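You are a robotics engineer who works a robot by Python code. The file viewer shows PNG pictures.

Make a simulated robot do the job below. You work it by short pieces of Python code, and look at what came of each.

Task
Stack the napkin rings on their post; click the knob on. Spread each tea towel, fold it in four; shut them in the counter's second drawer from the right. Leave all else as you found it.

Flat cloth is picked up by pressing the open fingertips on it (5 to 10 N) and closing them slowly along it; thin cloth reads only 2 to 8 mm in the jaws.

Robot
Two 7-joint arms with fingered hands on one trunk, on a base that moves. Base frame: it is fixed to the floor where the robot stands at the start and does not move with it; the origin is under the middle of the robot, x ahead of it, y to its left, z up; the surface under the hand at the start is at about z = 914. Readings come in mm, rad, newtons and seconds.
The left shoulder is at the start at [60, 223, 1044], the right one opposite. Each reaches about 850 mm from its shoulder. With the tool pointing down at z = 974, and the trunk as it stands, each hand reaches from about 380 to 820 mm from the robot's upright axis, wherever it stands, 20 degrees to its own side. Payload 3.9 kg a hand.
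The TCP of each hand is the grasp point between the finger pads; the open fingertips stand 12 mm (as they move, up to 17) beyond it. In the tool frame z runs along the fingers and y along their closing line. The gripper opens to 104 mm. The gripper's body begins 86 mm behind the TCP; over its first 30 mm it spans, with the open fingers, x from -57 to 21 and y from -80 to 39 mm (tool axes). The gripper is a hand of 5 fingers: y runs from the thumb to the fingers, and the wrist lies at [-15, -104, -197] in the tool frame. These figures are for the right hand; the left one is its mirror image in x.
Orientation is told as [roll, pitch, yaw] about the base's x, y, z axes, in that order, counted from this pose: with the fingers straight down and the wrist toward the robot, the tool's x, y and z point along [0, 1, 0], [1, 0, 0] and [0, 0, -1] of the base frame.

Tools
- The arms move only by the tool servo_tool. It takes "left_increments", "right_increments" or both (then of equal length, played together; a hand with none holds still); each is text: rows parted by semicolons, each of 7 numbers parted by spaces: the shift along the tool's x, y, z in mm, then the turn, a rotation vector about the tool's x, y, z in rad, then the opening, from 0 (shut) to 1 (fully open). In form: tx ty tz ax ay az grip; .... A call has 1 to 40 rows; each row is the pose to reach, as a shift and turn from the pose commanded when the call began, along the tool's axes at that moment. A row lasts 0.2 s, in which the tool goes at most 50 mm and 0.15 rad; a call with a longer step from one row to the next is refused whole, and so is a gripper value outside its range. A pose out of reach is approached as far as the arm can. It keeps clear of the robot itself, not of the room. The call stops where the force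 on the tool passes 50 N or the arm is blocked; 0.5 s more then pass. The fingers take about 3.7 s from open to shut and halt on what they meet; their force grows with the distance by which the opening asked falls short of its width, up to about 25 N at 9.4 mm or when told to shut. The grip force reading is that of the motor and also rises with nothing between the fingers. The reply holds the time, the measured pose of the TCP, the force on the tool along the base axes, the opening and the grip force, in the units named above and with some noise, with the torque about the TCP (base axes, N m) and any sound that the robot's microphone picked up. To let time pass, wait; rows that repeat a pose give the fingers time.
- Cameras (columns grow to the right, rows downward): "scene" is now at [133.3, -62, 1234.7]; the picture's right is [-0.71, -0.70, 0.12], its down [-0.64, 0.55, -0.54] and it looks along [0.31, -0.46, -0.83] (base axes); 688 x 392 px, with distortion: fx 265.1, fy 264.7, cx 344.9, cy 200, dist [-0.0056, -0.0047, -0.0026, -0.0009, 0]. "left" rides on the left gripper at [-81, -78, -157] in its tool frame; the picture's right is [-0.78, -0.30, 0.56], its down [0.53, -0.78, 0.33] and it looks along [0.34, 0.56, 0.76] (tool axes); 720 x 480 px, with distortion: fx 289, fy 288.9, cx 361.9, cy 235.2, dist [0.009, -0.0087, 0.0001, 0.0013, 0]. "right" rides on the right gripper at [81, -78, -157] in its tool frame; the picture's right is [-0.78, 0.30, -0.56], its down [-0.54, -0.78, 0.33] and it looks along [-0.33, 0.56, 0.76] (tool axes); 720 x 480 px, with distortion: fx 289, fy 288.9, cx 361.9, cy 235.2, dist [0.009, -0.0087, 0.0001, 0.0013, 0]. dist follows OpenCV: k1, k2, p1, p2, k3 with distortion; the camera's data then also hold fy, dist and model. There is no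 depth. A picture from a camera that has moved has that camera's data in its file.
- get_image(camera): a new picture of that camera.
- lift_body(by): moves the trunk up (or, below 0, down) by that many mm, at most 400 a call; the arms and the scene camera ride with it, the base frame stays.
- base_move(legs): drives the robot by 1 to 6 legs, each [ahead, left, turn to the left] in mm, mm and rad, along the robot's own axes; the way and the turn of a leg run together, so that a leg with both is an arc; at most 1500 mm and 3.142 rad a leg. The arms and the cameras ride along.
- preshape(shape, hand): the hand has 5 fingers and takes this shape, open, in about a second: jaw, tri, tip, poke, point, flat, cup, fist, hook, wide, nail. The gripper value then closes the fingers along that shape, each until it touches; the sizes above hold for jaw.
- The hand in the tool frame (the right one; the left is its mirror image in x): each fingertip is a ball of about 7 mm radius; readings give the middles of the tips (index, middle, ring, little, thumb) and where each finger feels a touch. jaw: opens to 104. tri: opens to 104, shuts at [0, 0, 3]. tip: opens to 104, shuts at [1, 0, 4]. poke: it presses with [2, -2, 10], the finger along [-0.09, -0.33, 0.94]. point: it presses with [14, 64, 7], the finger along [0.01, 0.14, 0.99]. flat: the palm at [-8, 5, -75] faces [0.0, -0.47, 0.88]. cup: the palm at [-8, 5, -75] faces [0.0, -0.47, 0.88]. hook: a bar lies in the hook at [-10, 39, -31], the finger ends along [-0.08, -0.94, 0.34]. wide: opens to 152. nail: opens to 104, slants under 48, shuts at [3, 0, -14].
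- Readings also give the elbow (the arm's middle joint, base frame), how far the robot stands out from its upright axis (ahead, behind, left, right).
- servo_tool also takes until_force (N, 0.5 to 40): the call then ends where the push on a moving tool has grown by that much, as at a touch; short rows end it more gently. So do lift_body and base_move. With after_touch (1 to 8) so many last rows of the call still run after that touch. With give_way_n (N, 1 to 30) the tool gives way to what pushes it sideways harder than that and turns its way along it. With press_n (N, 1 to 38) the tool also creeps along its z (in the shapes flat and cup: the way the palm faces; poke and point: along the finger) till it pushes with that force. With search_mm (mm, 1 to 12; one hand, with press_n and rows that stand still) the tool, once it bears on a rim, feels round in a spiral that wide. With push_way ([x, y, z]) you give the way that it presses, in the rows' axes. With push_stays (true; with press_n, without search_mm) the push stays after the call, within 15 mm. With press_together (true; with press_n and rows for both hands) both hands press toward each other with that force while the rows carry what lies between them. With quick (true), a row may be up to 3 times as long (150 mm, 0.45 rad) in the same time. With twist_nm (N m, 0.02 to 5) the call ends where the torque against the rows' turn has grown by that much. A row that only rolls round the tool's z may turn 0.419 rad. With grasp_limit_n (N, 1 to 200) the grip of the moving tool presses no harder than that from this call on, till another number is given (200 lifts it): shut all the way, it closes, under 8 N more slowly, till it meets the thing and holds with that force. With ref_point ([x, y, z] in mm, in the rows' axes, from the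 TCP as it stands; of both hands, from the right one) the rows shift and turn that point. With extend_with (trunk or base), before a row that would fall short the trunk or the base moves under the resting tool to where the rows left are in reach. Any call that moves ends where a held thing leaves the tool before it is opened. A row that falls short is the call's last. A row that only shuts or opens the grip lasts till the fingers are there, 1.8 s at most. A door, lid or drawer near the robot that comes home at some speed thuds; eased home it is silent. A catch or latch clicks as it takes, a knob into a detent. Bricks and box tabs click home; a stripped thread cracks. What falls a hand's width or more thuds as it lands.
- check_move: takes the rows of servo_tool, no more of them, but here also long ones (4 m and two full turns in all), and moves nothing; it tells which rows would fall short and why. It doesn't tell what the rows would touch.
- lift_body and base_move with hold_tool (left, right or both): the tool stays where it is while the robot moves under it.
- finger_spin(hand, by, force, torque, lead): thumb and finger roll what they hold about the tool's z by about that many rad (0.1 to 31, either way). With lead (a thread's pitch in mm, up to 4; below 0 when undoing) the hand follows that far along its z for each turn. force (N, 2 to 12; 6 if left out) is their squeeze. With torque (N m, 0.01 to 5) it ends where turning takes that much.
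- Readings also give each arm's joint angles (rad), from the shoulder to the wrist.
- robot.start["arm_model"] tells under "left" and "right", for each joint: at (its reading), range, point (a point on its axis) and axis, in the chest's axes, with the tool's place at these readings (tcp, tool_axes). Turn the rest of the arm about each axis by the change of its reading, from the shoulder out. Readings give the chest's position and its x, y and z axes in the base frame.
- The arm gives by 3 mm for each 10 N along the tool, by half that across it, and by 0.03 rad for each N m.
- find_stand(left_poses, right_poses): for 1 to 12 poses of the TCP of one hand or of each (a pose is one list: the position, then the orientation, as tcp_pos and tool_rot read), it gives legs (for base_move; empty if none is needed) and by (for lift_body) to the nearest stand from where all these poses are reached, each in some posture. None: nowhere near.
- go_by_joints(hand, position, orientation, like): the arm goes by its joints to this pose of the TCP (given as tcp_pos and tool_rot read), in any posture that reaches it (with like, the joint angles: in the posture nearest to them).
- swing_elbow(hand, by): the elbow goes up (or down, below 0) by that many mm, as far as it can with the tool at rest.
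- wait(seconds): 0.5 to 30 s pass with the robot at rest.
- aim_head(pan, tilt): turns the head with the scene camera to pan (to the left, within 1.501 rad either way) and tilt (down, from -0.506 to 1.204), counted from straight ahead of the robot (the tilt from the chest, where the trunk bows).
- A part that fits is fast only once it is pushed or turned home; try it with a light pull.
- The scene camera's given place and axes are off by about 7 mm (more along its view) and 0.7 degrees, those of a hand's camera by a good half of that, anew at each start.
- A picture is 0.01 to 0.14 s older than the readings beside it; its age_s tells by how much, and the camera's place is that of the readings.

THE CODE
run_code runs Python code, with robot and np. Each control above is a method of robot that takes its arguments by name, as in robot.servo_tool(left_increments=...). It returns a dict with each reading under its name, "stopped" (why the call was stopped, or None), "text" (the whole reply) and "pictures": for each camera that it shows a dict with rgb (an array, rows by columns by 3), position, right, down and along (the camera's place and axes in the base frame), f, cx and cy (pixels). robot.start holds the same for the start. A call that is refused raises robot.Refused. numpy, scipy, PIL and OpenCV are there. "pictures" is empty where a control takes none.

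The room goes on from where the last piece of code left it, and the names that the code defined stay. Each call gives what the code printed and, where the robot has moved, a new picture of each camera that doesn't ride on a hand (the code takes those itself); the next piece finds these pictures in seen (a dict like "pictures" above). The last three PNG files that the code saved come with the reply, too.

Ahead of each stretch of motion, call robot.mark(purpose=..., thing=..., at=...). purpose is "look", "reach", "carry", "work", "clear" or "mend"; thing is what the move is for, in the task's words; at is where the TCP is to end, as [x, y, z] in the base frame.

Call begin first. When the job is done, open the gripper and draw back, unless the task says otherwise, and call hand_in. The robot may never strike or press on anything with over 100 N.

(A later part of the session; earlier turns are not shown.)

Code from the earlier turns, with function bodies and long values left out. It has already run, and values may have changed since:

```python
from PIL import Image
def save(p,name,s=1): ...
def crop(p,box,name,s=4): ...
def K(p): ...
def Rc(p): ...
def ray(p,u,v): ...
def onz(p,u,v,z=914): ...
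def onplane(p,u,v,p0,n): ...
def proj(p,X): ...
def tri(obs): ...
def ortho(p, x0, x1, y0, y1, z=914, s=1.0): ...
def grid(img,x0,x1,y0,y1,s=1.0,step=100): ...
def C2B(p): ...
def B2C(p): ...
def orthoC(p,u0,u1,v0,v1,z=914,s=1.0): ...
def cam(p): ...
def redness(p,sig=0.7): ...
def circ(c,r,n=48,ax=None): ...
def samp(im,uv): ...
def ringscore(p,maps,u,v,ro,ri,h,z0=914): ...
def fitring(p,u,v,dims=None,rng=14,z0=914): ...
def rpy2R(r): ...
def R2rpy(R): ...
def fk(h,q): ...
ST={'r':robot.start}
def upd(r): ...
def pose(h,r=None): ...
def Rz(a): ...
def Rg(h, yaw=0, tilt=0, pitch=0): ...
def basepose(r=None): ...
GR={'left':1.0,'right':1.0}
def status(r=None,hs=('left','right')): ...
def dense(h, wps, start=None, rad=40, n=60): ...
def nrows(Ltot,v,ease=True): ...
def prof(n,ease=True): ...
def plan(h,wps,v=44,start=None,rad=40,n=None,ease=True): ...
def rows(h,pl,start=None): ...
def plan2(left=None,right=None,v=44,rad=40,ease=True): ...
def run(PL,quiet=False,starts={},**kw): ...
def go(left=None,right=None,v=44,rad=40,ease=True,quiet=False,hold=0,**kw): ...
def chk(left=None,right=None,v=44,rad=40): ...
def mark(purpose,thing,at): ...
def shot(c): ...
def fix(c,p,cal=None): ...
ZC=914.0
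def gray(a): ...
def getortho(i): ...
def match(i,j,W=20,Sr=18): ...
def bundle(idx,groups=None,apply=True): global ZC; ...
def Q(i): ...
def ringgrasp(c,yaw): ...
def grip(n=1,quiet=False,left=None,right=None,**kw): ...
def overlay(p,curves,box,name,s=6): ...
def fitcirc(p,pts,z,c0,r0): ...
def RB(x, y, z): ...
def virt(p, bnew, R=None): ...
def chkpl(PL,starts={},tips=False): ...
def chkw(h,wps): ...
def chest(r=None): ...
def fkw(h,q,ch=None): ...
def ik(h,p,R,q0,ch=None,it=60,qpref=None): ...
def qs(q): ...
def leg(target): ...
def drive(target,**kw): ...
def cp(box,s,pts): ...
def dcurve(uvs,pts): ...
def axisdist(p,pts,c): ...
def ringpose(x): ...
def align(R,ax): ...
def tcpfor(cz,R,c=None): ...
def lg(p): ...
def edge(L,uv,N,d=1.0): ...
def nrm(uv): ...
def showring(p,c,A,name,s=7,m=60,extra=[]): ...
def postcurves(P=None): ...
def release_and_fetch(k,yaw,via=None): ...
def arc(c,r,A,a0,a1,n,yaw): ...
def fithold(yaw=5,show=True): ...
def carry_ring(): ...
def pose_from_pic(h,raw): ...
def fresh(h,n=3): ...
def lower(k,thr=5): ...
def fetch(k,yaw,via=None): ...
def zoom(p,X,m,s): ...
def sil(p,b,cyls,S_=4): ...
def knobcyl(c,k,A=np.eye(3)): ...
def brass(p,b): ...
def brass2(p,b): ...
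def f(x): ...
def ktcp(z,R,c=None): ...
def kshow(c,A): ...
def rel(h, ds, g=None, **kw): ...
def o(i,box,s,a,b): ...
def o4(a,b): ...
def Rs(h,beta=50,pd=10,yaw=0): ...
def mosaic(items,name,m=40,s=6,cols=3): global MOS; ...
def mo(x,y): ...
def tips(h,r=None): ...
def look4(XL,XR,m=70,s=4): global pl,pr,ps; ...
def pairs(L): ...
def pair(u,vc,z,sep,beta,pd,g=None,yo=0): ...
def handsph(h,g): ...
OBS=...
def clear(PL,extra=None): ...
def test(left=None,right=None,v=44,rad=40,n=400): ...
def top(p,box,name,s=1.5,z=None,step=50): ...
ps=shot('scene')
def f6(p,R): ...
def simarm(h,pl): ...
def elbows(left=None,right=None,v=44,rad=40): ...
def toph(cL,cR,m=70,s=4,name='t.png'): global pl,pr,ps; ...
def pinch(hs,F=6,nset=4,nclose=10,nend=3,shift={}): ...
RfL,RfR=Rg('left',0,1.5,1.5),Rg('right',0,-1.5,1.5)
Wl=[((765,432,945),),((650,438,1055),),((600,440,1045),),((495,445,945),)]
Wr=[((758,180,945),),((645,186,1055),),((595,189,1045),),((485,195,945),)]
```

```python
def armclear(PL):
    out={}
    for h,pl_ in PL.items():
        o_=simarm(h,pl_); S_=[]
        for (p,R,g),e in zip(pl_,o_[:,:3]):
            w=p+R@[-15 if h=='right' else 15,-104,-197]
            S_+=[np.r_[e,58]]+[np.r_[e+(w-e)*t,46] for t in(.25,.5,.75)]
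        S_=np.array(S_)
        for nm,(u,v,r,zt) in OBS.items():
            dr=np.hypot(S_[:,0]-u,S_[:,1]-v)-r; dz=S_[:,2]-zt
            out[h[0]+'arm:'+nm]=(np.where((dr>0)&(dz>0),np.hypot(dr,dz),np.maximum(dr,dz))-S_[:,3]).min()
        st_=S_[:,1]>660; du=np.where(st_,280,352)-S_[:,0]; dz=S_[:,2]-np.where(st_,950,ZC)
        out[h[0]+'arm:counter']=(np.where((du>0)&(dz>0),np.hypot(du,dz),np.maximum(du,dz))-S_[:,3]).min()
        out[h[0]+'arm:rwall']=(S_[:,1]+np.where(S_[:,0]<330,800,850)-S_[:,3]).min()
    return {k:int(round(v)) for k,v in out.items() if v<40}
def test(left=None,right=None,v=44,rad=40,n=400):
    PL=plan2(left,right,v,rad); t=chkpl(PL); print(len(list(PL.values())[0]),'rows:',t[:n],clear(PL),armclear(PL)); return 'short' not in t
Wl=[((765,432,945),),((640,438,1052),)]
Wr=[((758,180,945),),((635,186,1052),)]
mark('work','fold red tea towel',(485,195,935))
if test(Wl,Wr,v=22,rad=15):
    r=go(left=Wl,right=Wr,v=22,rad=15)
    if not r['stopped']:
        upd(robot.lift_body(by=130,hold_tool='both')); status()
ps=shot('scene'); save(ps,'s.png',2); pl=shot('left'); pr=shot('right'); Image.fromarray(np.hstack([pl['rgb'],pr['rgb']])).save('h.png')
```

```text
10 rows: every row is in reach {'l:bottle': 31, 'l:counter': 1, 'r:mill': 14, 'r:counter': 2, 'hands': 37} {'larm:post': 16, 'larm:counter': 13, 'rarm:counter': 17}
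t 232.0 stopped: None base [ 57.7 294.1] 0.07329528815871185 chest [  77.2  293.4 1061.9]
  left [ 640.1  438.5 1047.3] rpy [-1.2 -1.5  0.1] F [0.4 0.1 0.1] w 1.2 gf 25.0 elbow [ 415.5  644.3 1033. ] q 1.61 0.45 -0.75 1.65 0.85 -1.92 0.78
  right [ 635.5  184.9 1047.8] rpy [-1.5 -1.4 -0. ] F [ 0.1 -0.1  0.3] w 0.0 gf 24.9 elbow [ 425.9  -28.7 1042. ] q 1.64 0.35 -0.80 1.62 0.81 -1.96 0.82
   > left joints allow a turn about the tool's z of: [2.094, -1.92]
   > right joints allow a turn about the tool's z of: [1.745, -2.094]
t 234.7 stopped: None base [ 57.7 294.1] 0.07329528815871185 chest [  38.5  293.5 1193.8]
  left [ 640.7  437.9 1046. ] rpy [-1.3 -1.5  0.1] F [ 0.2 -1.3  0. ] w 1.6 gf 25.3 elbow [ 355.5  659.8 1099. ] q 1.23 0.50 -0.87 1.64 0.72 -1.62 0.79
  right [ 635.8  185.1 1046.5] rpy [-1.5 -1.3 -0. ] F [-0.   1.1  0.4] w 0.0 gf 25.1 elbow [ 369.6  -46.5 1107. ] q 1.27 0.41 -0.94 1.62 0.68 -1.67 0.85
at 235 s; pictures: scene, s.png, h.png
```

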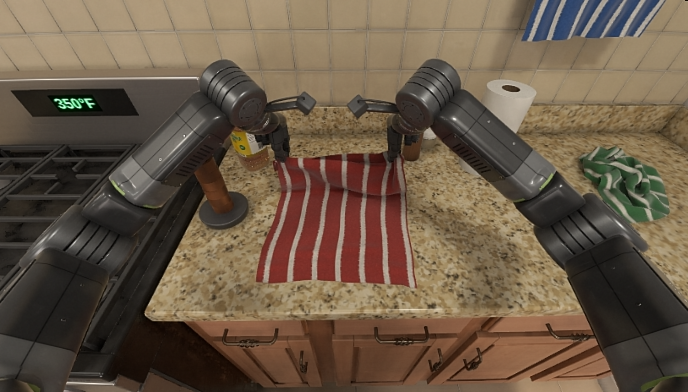

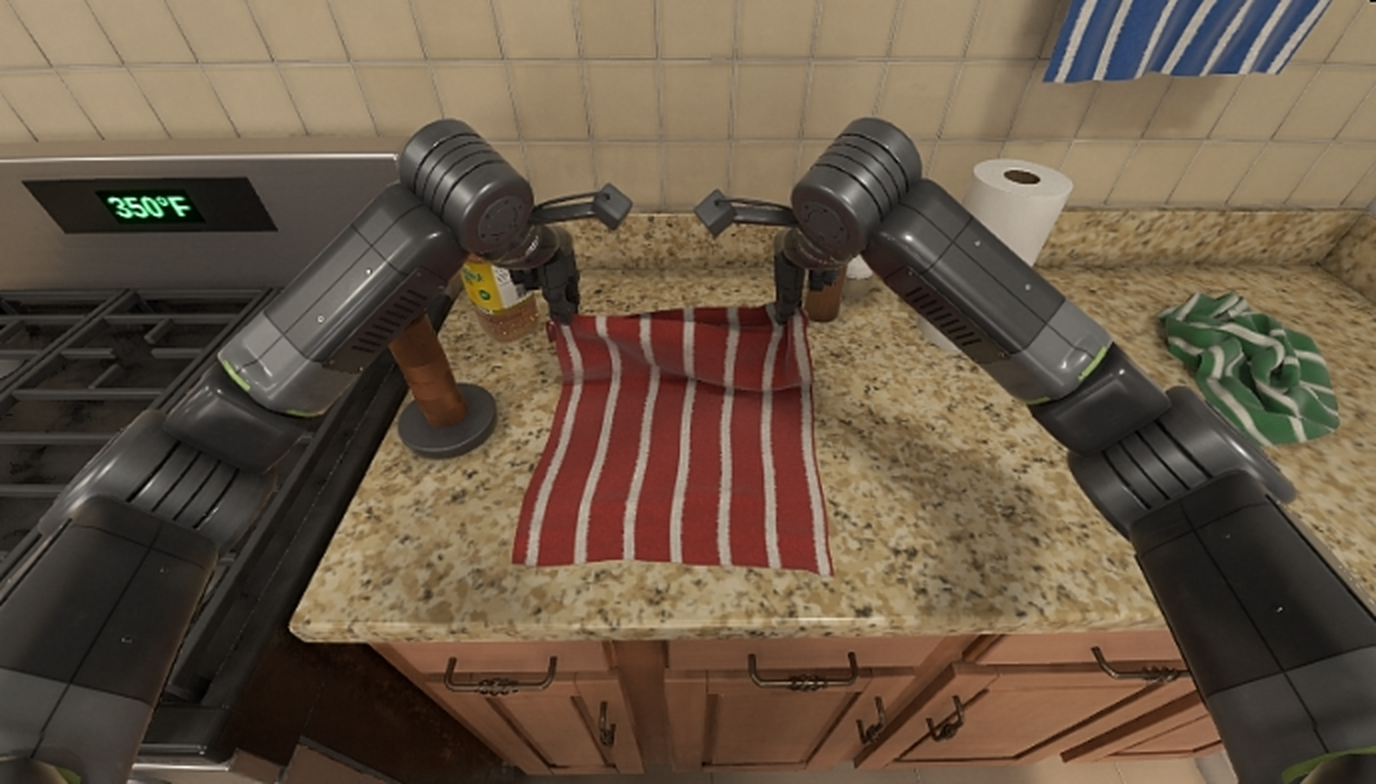

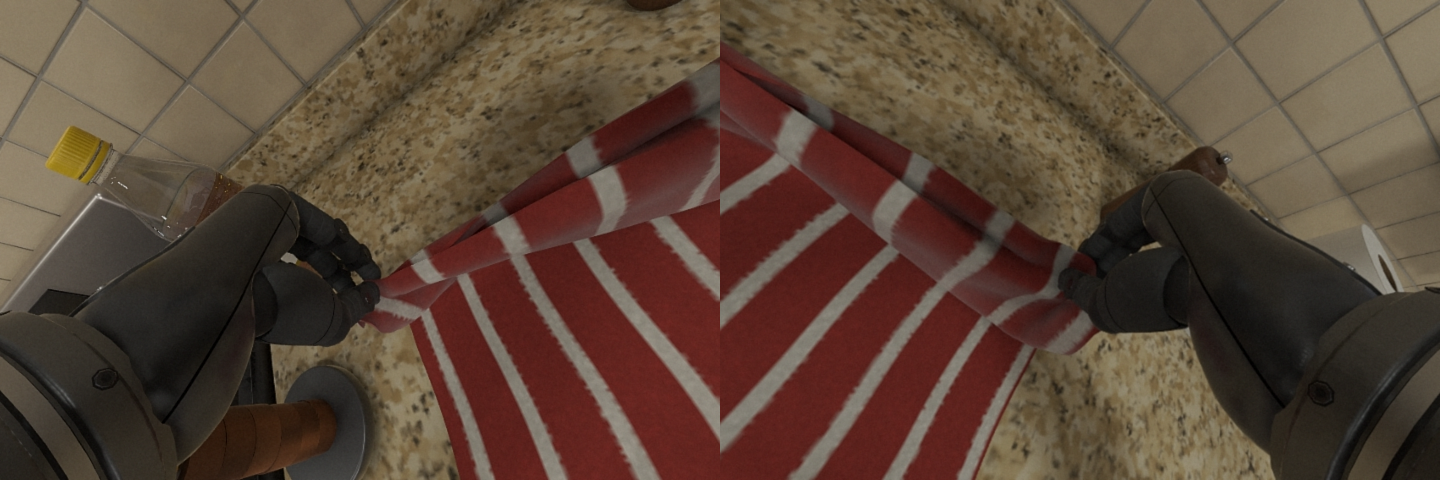

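```python
fresh('left');fresh('right')
Wl=[((590,441,1040),),((510,446,975),),((492,447,945),)]
Wr=[((582,189,1040),),((500,196,975),),((482,197,945),)]
if test(Wl,Wr,v=22,rad=25):
    r=go(left=Wl,right=Wr,v=22,rad=25)
ps=shot('scene'); top(ps,(320,720,80,540),'t.png',s=2.2); pl=shot('left'); pr=shot('right'); save(pl,'l.png',1.6); save(pr,'r.png',1.6)
```

```text
11 rows: every row is in reach {'l:counter': 20, 'r:counter': 20, 'hands': 34} {'larm:counter': 24}
t 237.6 stopped: None base [ 57.7 294.1] 0.07329528815871185 chest [  36.6  293.6 1195.5]
  left [491.6 446.9 945.3] rpy [-1.3 -1.5 -0. ] F [-0.2 -0.5 -0.2] w 1.6 gf 25.0 elbow [ 268.8  726.9 1034. ] q 0.85 0.74 -0.91 2.23 0.57 -1.66 1.09
  right [481.7 196.9 945.2] rpy [-1.5 -1.3 -0. ] F [0.3 0.4 0.8] w 0.0 gf 25.0 elbow [ 310.   -88.2 1030. ] q 0.95 0.56 -1.06 2.20 0.50 -1.81 1.18
   > left joints allow a turn about the tool's z of: [4.189, -1.571]
   > right joints allow a turn about the tool's z of: [1.571, -4.189]
at 238 s; pictures: scene, t.png, l.png, r.png
```

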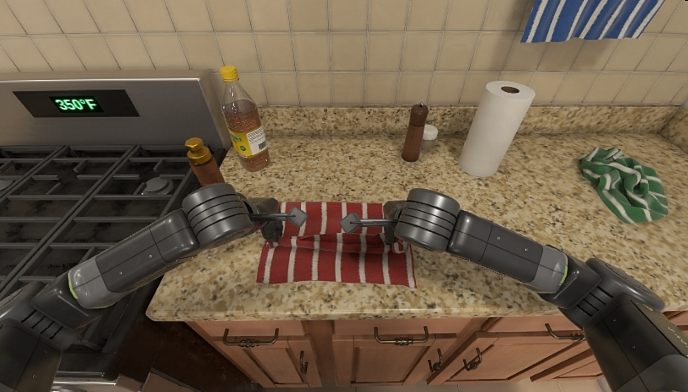

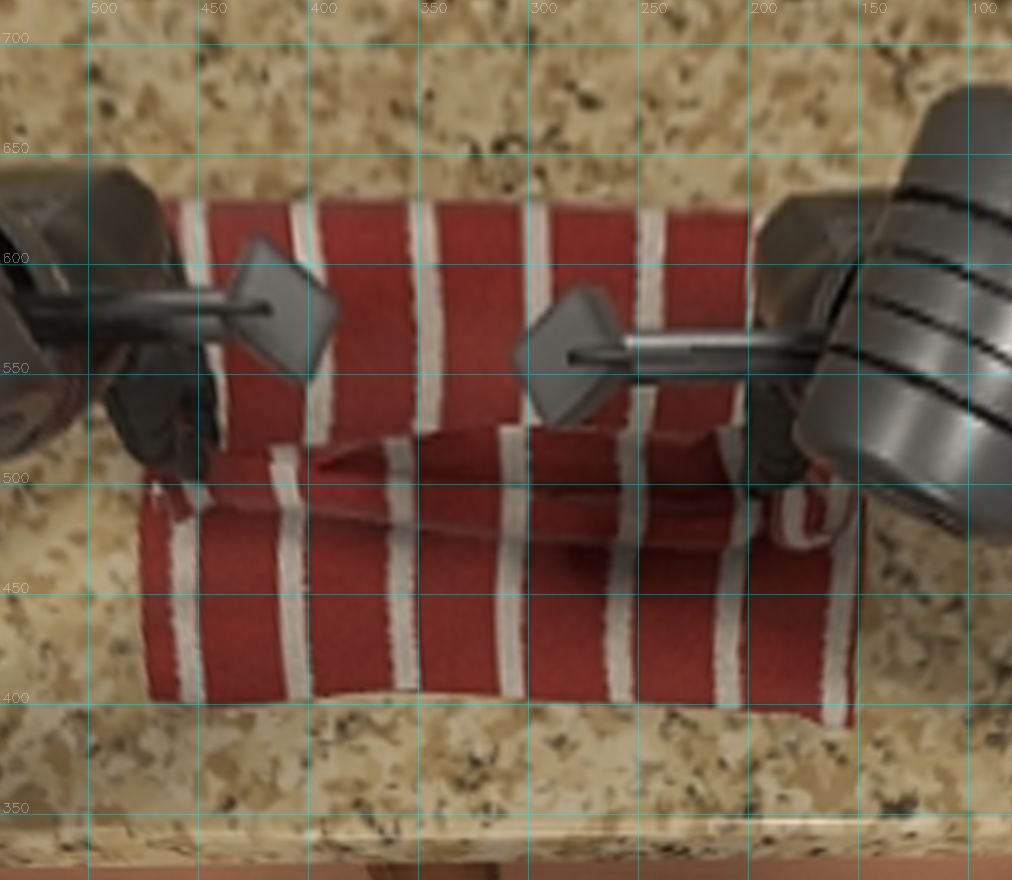

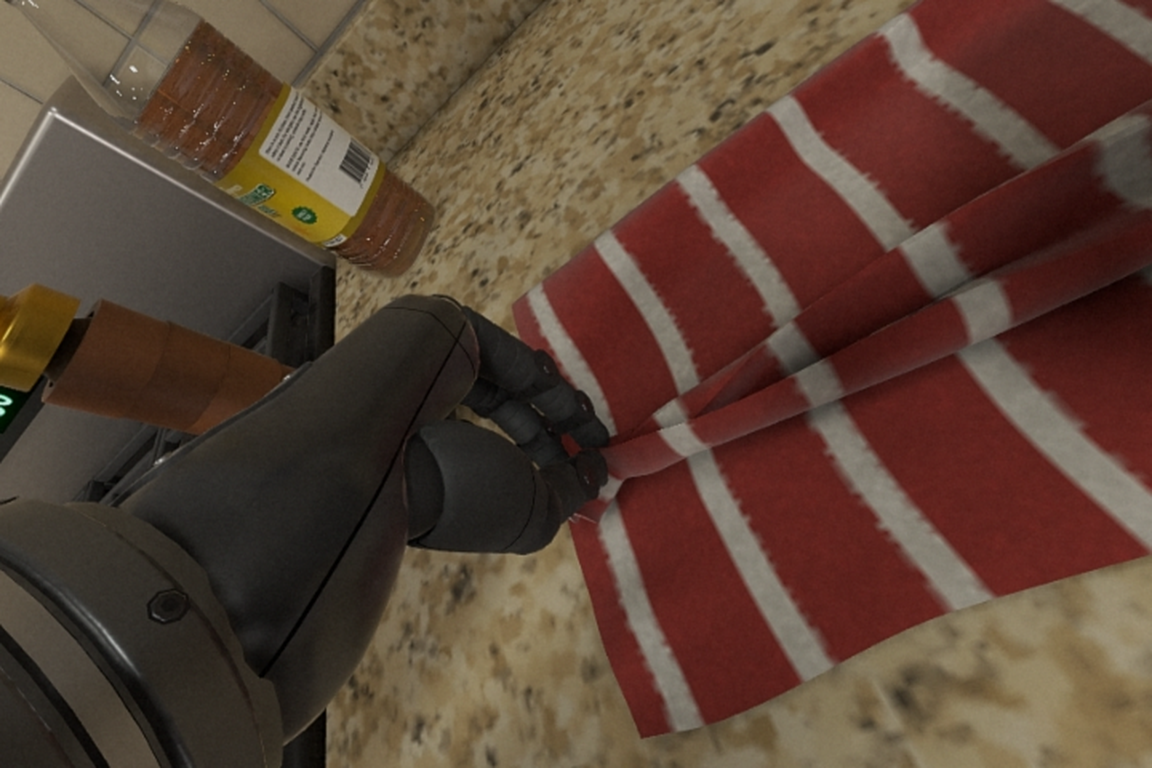

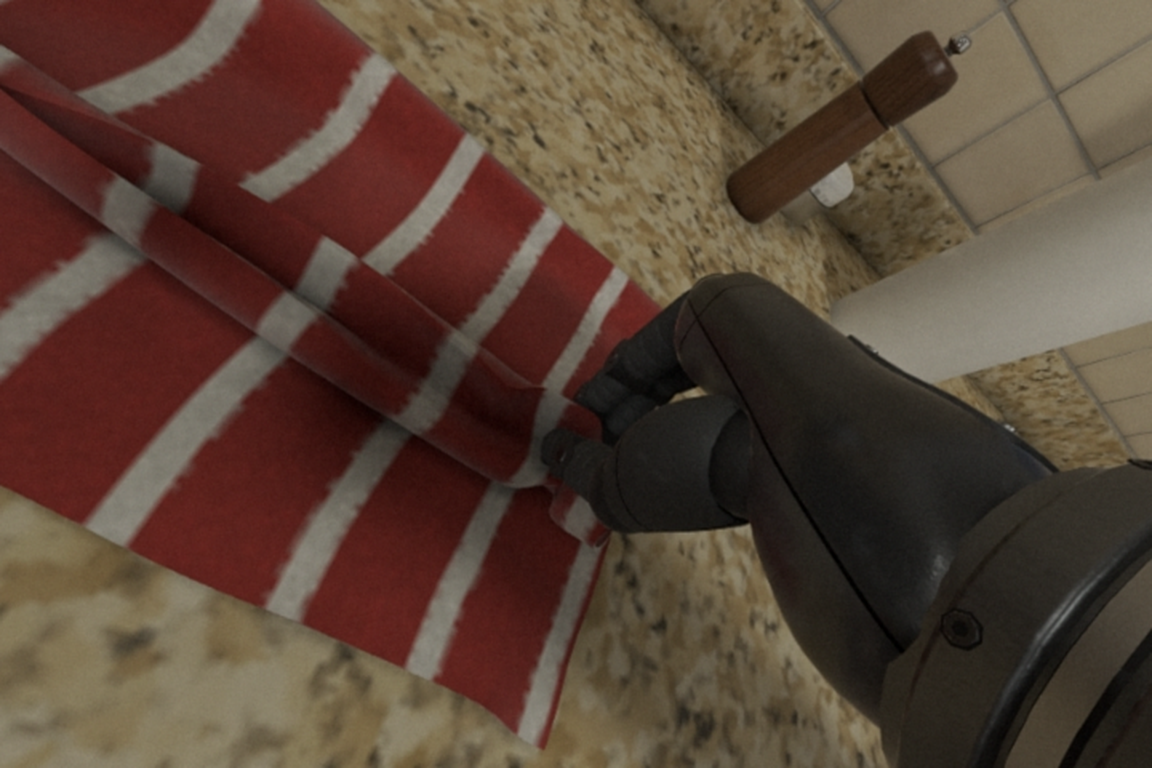

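```python
fresh('left');fresh('right')
mark('mend','red tea towel',(524,196,938))
Wl=[((560,444,1010),),((655,441,1050),),((600,443,1020),),((537,446,938),)]
Wr=[((550,194,1010),),((648,190,1050),),((590,193,1020),),((524,196,938),)]
if test(Wl,Wr,v=24,rad=15):
    r=go(left=Wl,right=Wr,v=24,rad=15)
ps=shot('scene'); top(ps,(320,720,80,540),'t.png',s=2.2); toph((540,390),(530,250),m=140,s=2.4,name='t2.png')
```

```text
17 rows: every row is in reach {'l:counter': 13, 'r:counter': 13, 'hands': 34} {'larm:counter': 25}
t 241.3 stopped: None base [ 57.7 294.1] 0.07329528815871185 chest [  36.4  293.5 1195.8]
  left [537.5 446.2 939.5] rpy [-1.3 -1.8 -0. ] F [-0.3 -0.3  1.9] w 1.6 gf 24.9 elbow [ 282.6  712.2 1033. ] q 0.88 0.69 -0.91 2.06 0.56 -1.57 1.00
  right [523.9 196.4 938. ] rpy [-1.5 -1.4 -0. ] F [0.3 0.7 1. ] w 0.0 gf 25.6 elbow [ 316.6  -82.1 1033. ] q 0.97 0.54 -1.05 2.04 0.50 -1.71 1.11
   > left joints allow a turn about the tool's z of: [3.84, -1.92]
   > right joints allow a turn about the tool's z of: [1.745, -4.014]
at 241 s; pictures: scene, t.png, t2.png
```

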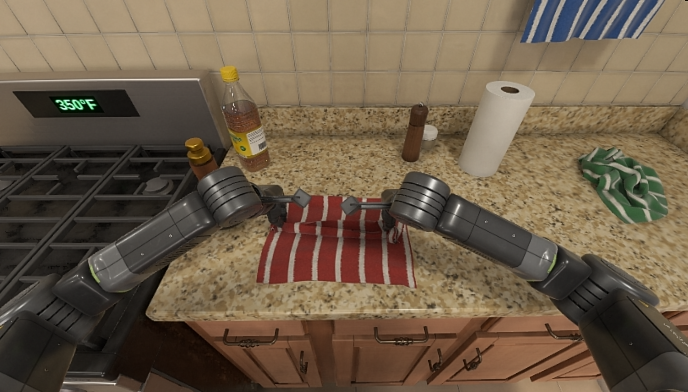

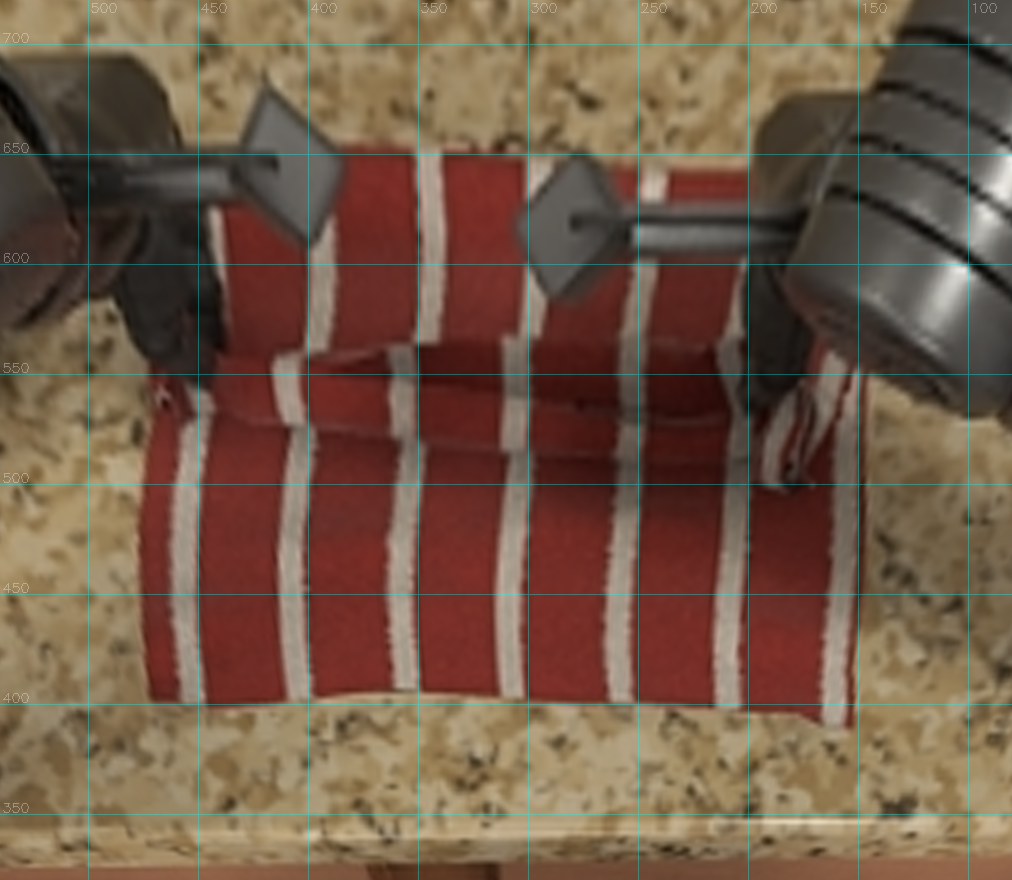

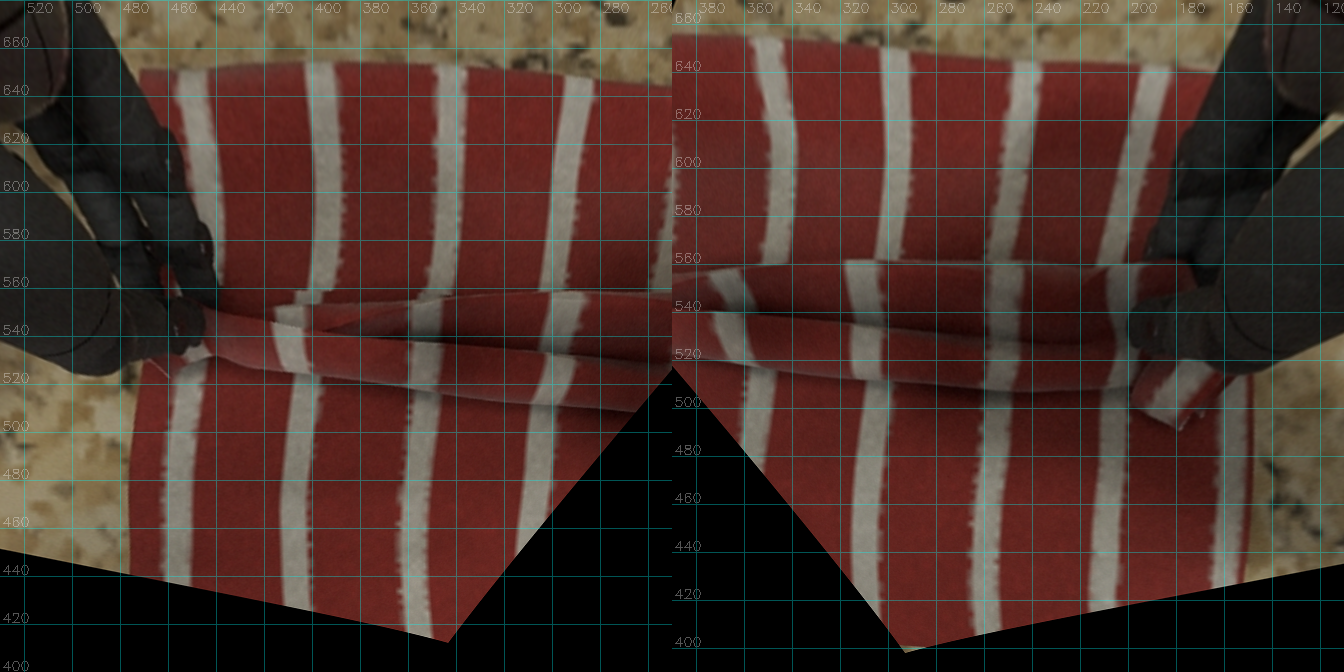

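```python
mark('work','fold red tea towel',(400,196,940))
pL,pR=fresh('left')[0],fresh('right')[0]
n=10
run({'left':[(pL+np.array([-33,0,0])*k/n,RfL,.6*k/n) for k in range(1,n+1)],'right':[(pR+np.array([-33,0,1])*k/n,RfR,.6*k/n) for k in range(1,n+1)]})
ps=shot('scene'); top(ps,(320,720,80,540),'t.png',s=2.2); pl=shot('left'); pr=shot('right'); save(pl,'l.png',1.6); save(pr,'r.png',1.6)
```

```text
t 243.8 stopped: None base [ 57.6 294.1] 0.07329528815871185 chest [  36.6  293.6 1195.6]
  left [504.  446.3 938.4] rpy [-1.3 -1.3  0.1] F [ 0.2 -0.   0.2] w 61.2 gf 0.1 elbow [ 271.9  723.6 1033. ] q 0.85 0.73 -0.92 2.18 0.56 -1.62 1.07
  right [490.8 196.  938.8] rpy [-1.5 -1.3  0.1] F [ 0.2 -0.   0.3] w 59.6 gf 0.0 elbow [ 307.8  -87.8 1026. ] q 0.94 0.56 -1.05 2.16 0.48 -1.78 1.16
   > left joints allow a turn about the tool's z of: [4.014, -1.745]
   > right joints allow a turn about the tool's z of: [1.571, -4.189]
at 244 s; pictures: scene, t.png, l.png, r.png
```

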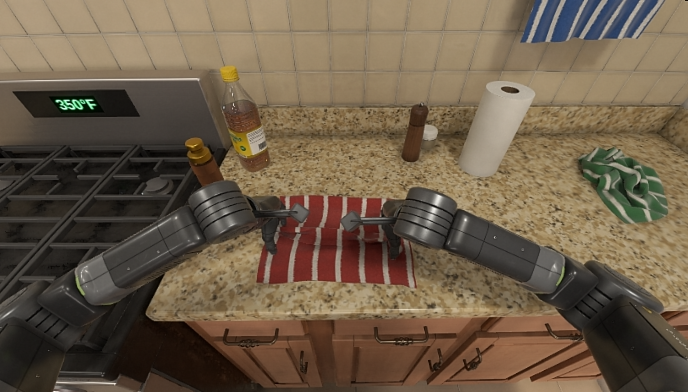

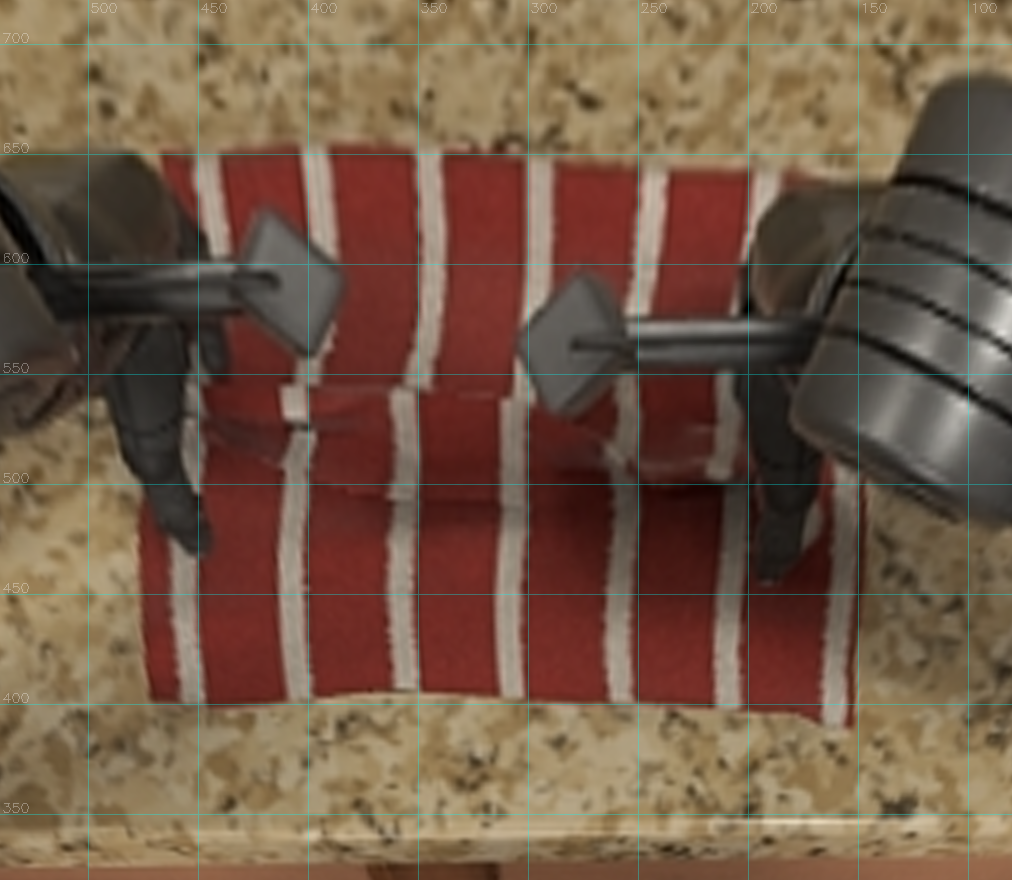

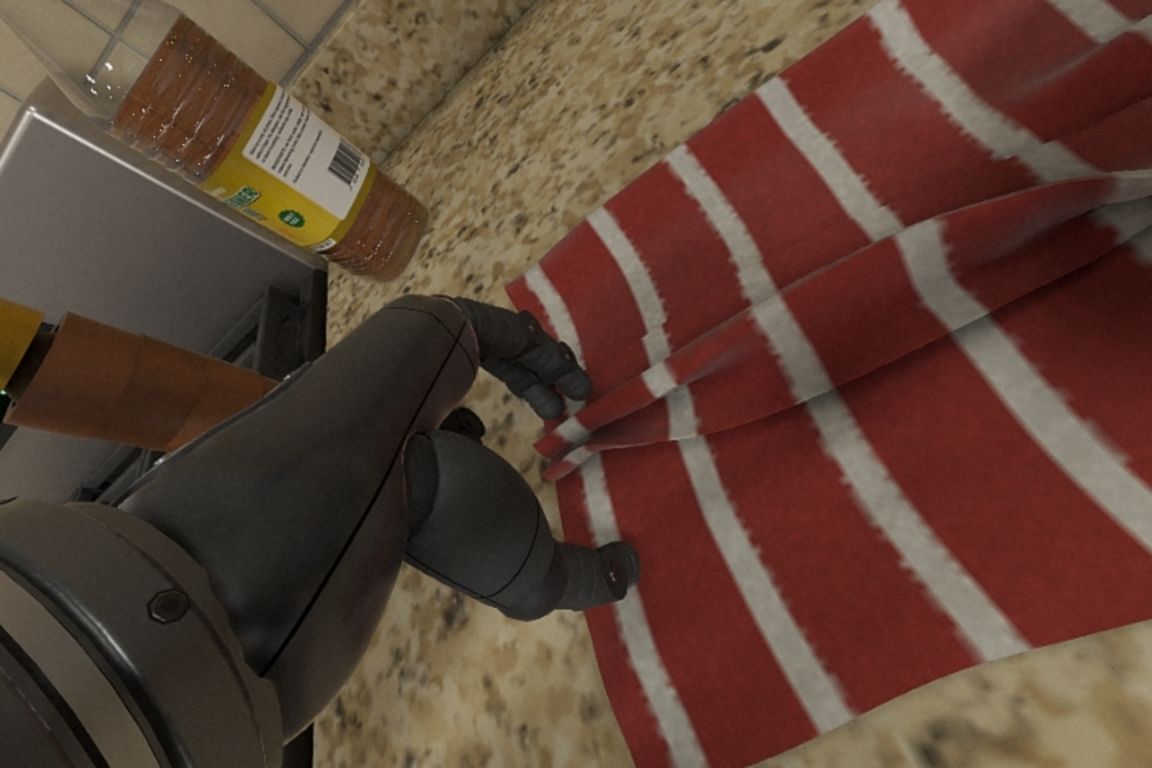

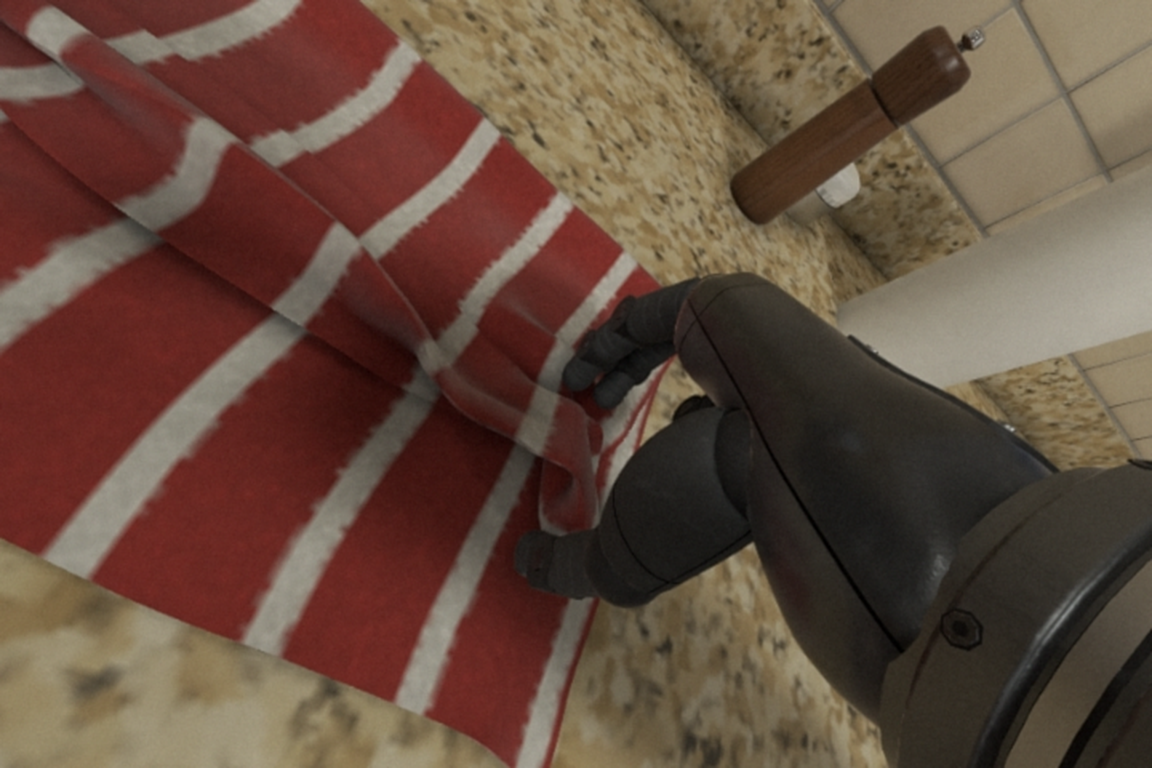

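```python
mark('mend','red tea towel',(400,196,932))
pL,pR=fresh('left')[0],fresh('right')[0]
RsL,RsR=Rg('left',0,0,-8),Rg('right',0,0,-8)
def fingerpose(R,tip,g,h):
    # TCP such that the middle of index and middle fingertip balls is at tip
    return np.array(tip,float)-R@[-1.5 if h=='right' else 1.5,52*g+7,4.3]
fL,fR=tips('left')[:2].mean(0),tips('right')[:2].mean(0); print(fL,fR)
fL[0]-=3; fR[0]+=3; fR[1]-=3
go(left=[(fingerpose(RsL,fL,.6,'left'),RsL)],right=[(fingerpose(RsR,fR,.6,'right'),RsR)],v=15,quiet=True)
r=upd(robot.servo_tool(left_increments='; '.join(['0 0 0 0 0 0 .6']*12),right_increments='; '.join(['0 0 0 0 0 0 .6']*12),press_n=2)); status(); print([l for l in r['text'].split('\n') if 'mean' in l])
fresh('left');fresh('right');print(tips('left')[[0,1,4]],tips('right')[[0,1,4]])
r=run({h:[(pose(h)[0]+[-8*k,0,0],pose(h)[1],.6) for k in range(1,8)] for h in('left','right')})
ps=shot('scene'); top(ps,(320,720,80,540),'t.png',s=2.2); pl=shot('left'); pr=shot('right'); save(pl,'l.png',1.6); save(pr,'r.png',1.6)
```

```text
[542.2 445.8 934.9] [528.1 195.9 936.1]
t 248.3 stopped: None base [ 57.7 294.1] 0.07329528815871185 chest [  36.7  293.5 1195.6]
  left [501.3 444.4 935.6] rpy [-0.   8.   0.1] F [-0.3 -0.1  1.6] w 61.4 gf 0.1 elbow [ 290.   708.2 1037. ] q 0.91 0.67 -0.91 2.07 0.72 -1.72 1.02
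  right [492.9 195.  939.5] rpy [-0.   7.6  0.2] F [0.3 0.1 0.8] w 59.8 gf 0.0 elbow [ 315.3  -81.4 1031. ] q 0.96 0.53 -0.98 2.06 0.66 -1.80 1.10
   > left joints allow a turn about the tool's z of: [3.84, -1.92]
   > right joints allow a turn about the tool's z of: [1.92, -4.014]
['left_mean force: [-0.1, 0.12, 0.27]', 'right_mean force: [0.22, -0.01, 0.65]']
[[538.4 435.6 926.1]
 [538.4 452.8 926. ]
 [462.5 443.9 937.8]] [[529.7 204.3 930.6]
 [530.2 186.3 930.5]
 [453.  194.5 942. ]]
t 250.4 stopped: None base [ 57.6 294.1] 0.07329528815871185 chest [  36.4  293.5 1195.6]
  left [444.9 444.3 935.3] rpy [-0.   7.9  0.2] F [0.2 0.4 1.7] w 62.6 gf 0.0 elbow [ 271.5  721.4 1030. ] q 0.85 0.72 -0.90 2.27 0.70 -1.80 1.12
  right [437.3 193.8 939.7] rpy [-0.   7.6  0.2] F [0.2 0.1 0.9] w 60.0 gf 0.1 elbow [ 309.4  -99.9 1040. ] q 0.98 0.60 -1.07 2.26 0.70 -1.86 1.28
   > left joints allow a turn about the tool's z of: [4.189, -1.571]
   > right joints allow a turn about the tool's z of: [1.571, -4.189]
at 250 s; pictures: scene, t.png, l.png, r.png
```

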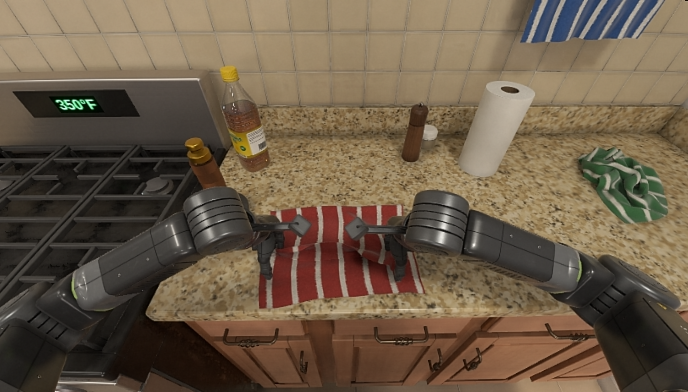

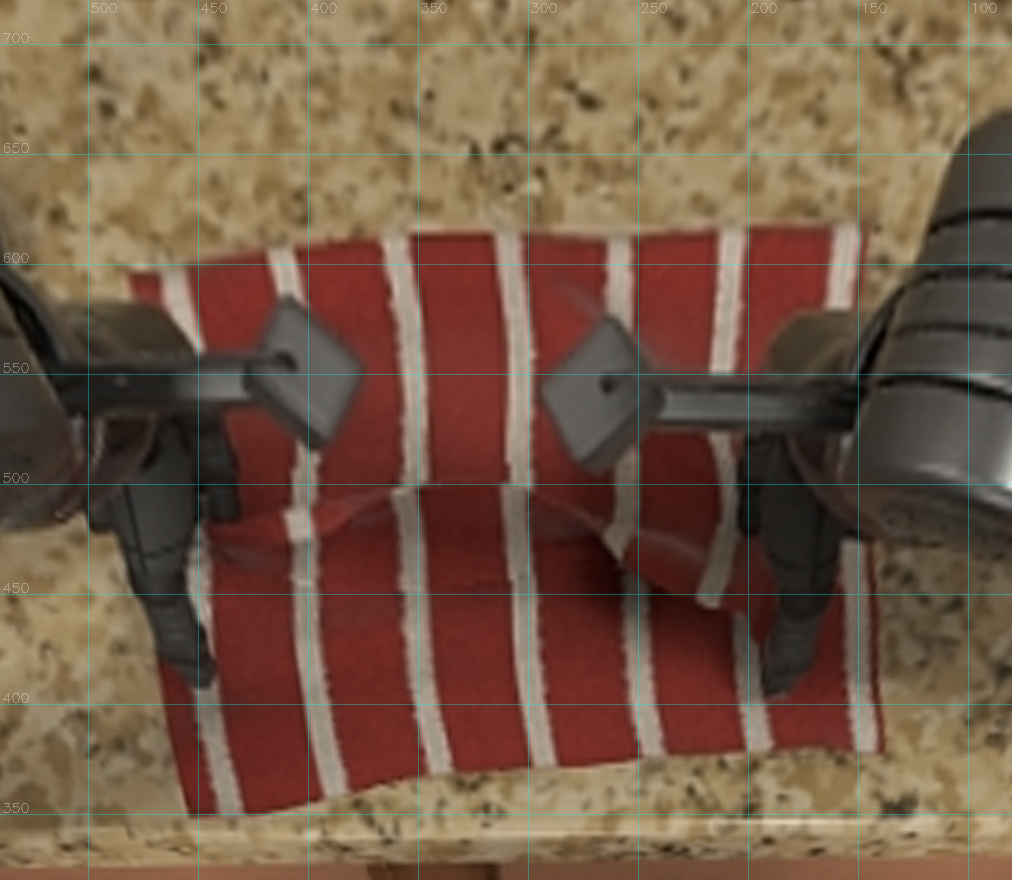

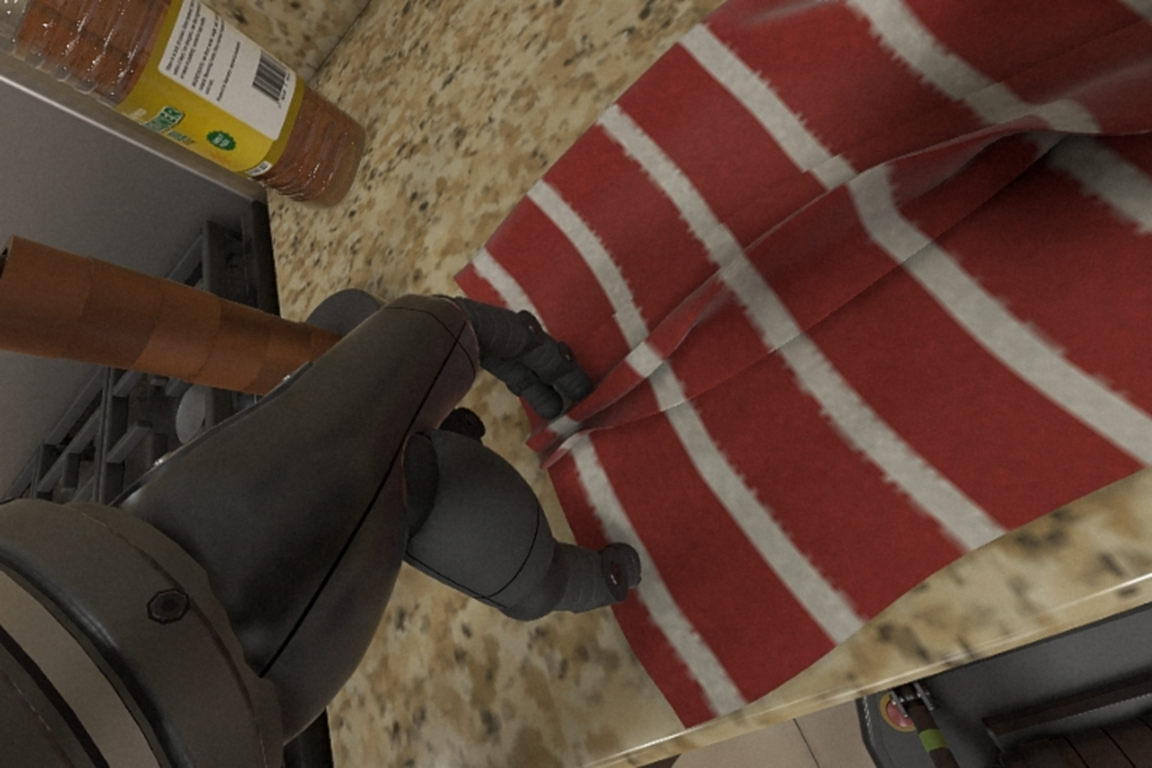

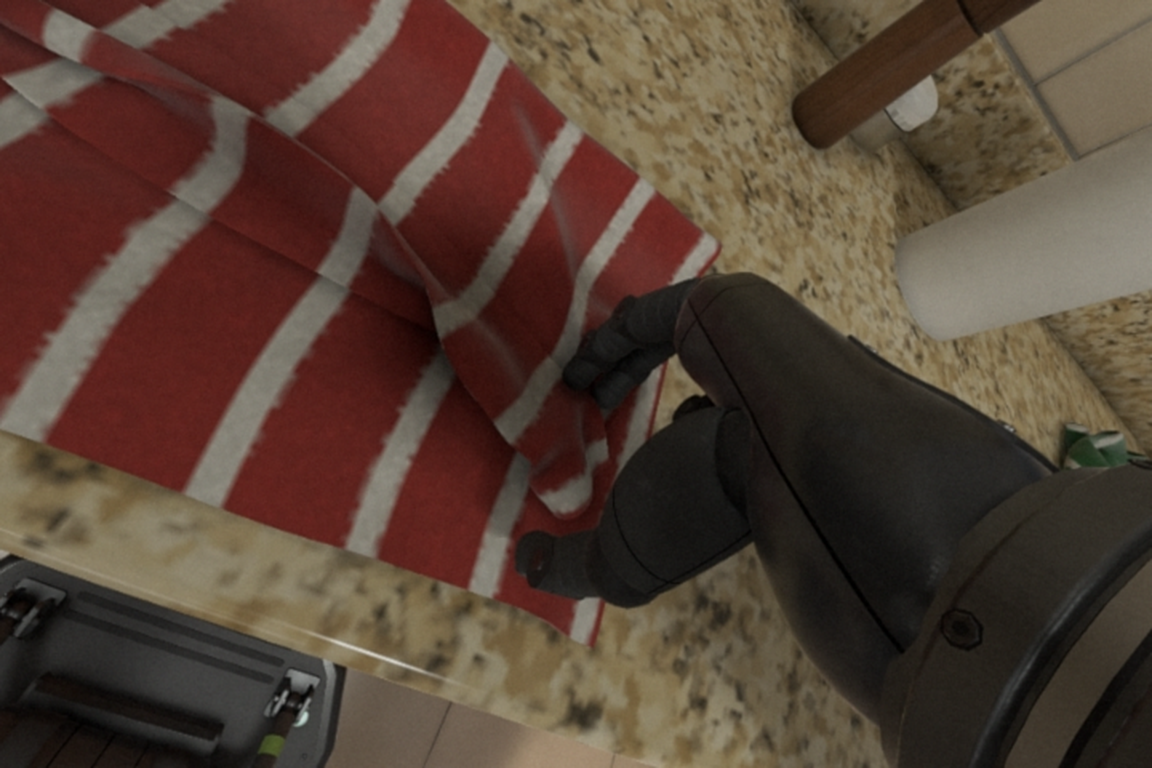

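```python
fresh('left');fresh('right')
RsL,RsR=Rg('left',0,0,-10),Rg('right',0,0,-10)
G_=.1
def fp(h,u,v,z): return fingerpose(RsL if h=='left' else RsR,(u,v,z),G_,h)
Wl=[(pose('left')[0]+[8,0,32],RsL,.5),(fp('left',566,445,960),RsL,G_),(fp('left',566,445,929),RsL,G_)]
Wr=[(pose('right')[0]+[8,0,32],RsR,.5),(fp('right',583,190,960),RsR,G_),(fp('right',583,190,929),RsR,G_)]
test(Wl+[(fp('left',405,445,925),)],Wr+[(fp('right',410,190,925),)],v=16,rad=15)
```

```text
25 rows: every row is in reach {'l:counter': 4, 'r:counter': 4, 'hands': 35} {'larm:counter': 16}
at 250 s; pictures: scene
```

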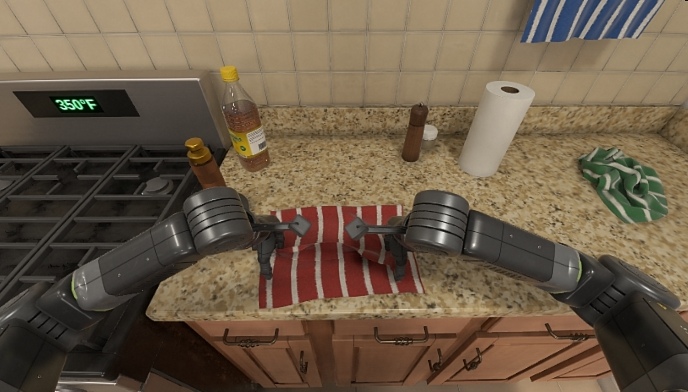

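```python
def slide(D,F=3,nset=5,step=14,turn={}):
    n=max(2,int(np.ceil(max(np.linalg.norm(d) for d in D.values())/step))); fr=[0]*nset+list(prof(n)); PL={}
    for h,d in D.items():
        p,R=pose(h); PL[h]=[(p+np.r_[d[:2],0]*f_,Rz(turn.get(h,0)*f_)@R,GR[h]) for f_ in fr]
    return run(PL,press_n=F)
go(left=Wl,right=Wr,v=22,rad=15,quiet=True)
fresh('left');fresh('right')
slide({'left':np.array([-160.,0]),'right':np.array([-172.,0])},nset=6)
ps=shot('scene'); crop(ps,(200,190,490,392),'s.png',5); pl=shot('left'); pr=shot('right'); Image.fromarray(np.hstack([pl['rgb'],pr['rgb']])).save('h.png')
```

```text
t 257.6 stopped: None base [ 57.7 294.1] 0.07329528815871185 chest [  35.9  293.3 1195.9]
  left [393.5 443.7 929.1] rpy [-0.1  9.7  0.1] F [0.9 0.6 4.1] w 11.8 gf 0.1 elbow [ 258.6  733.2 1030. ] q 0.81 0.77 -0.95 2.42 0.72 -1.85 1.24
  right [397.9 192.8 930.2] rpy [ 0.  10.   0.2] F [0.2 0.4 0.7] w 10.0 gf 0.0 elbow [ 308.4 -110.6 1052. ] q 1.02 0.64 -1.18 2.35 0.76 -1.86 1.41
   > left joints allow a turn about the tool's z of: [4.363, -1.396]
   > right joints allow a turn about the tool's z of: [1.396, -4.363]
at 258 s; pictures: scene, s.png, h.png
```

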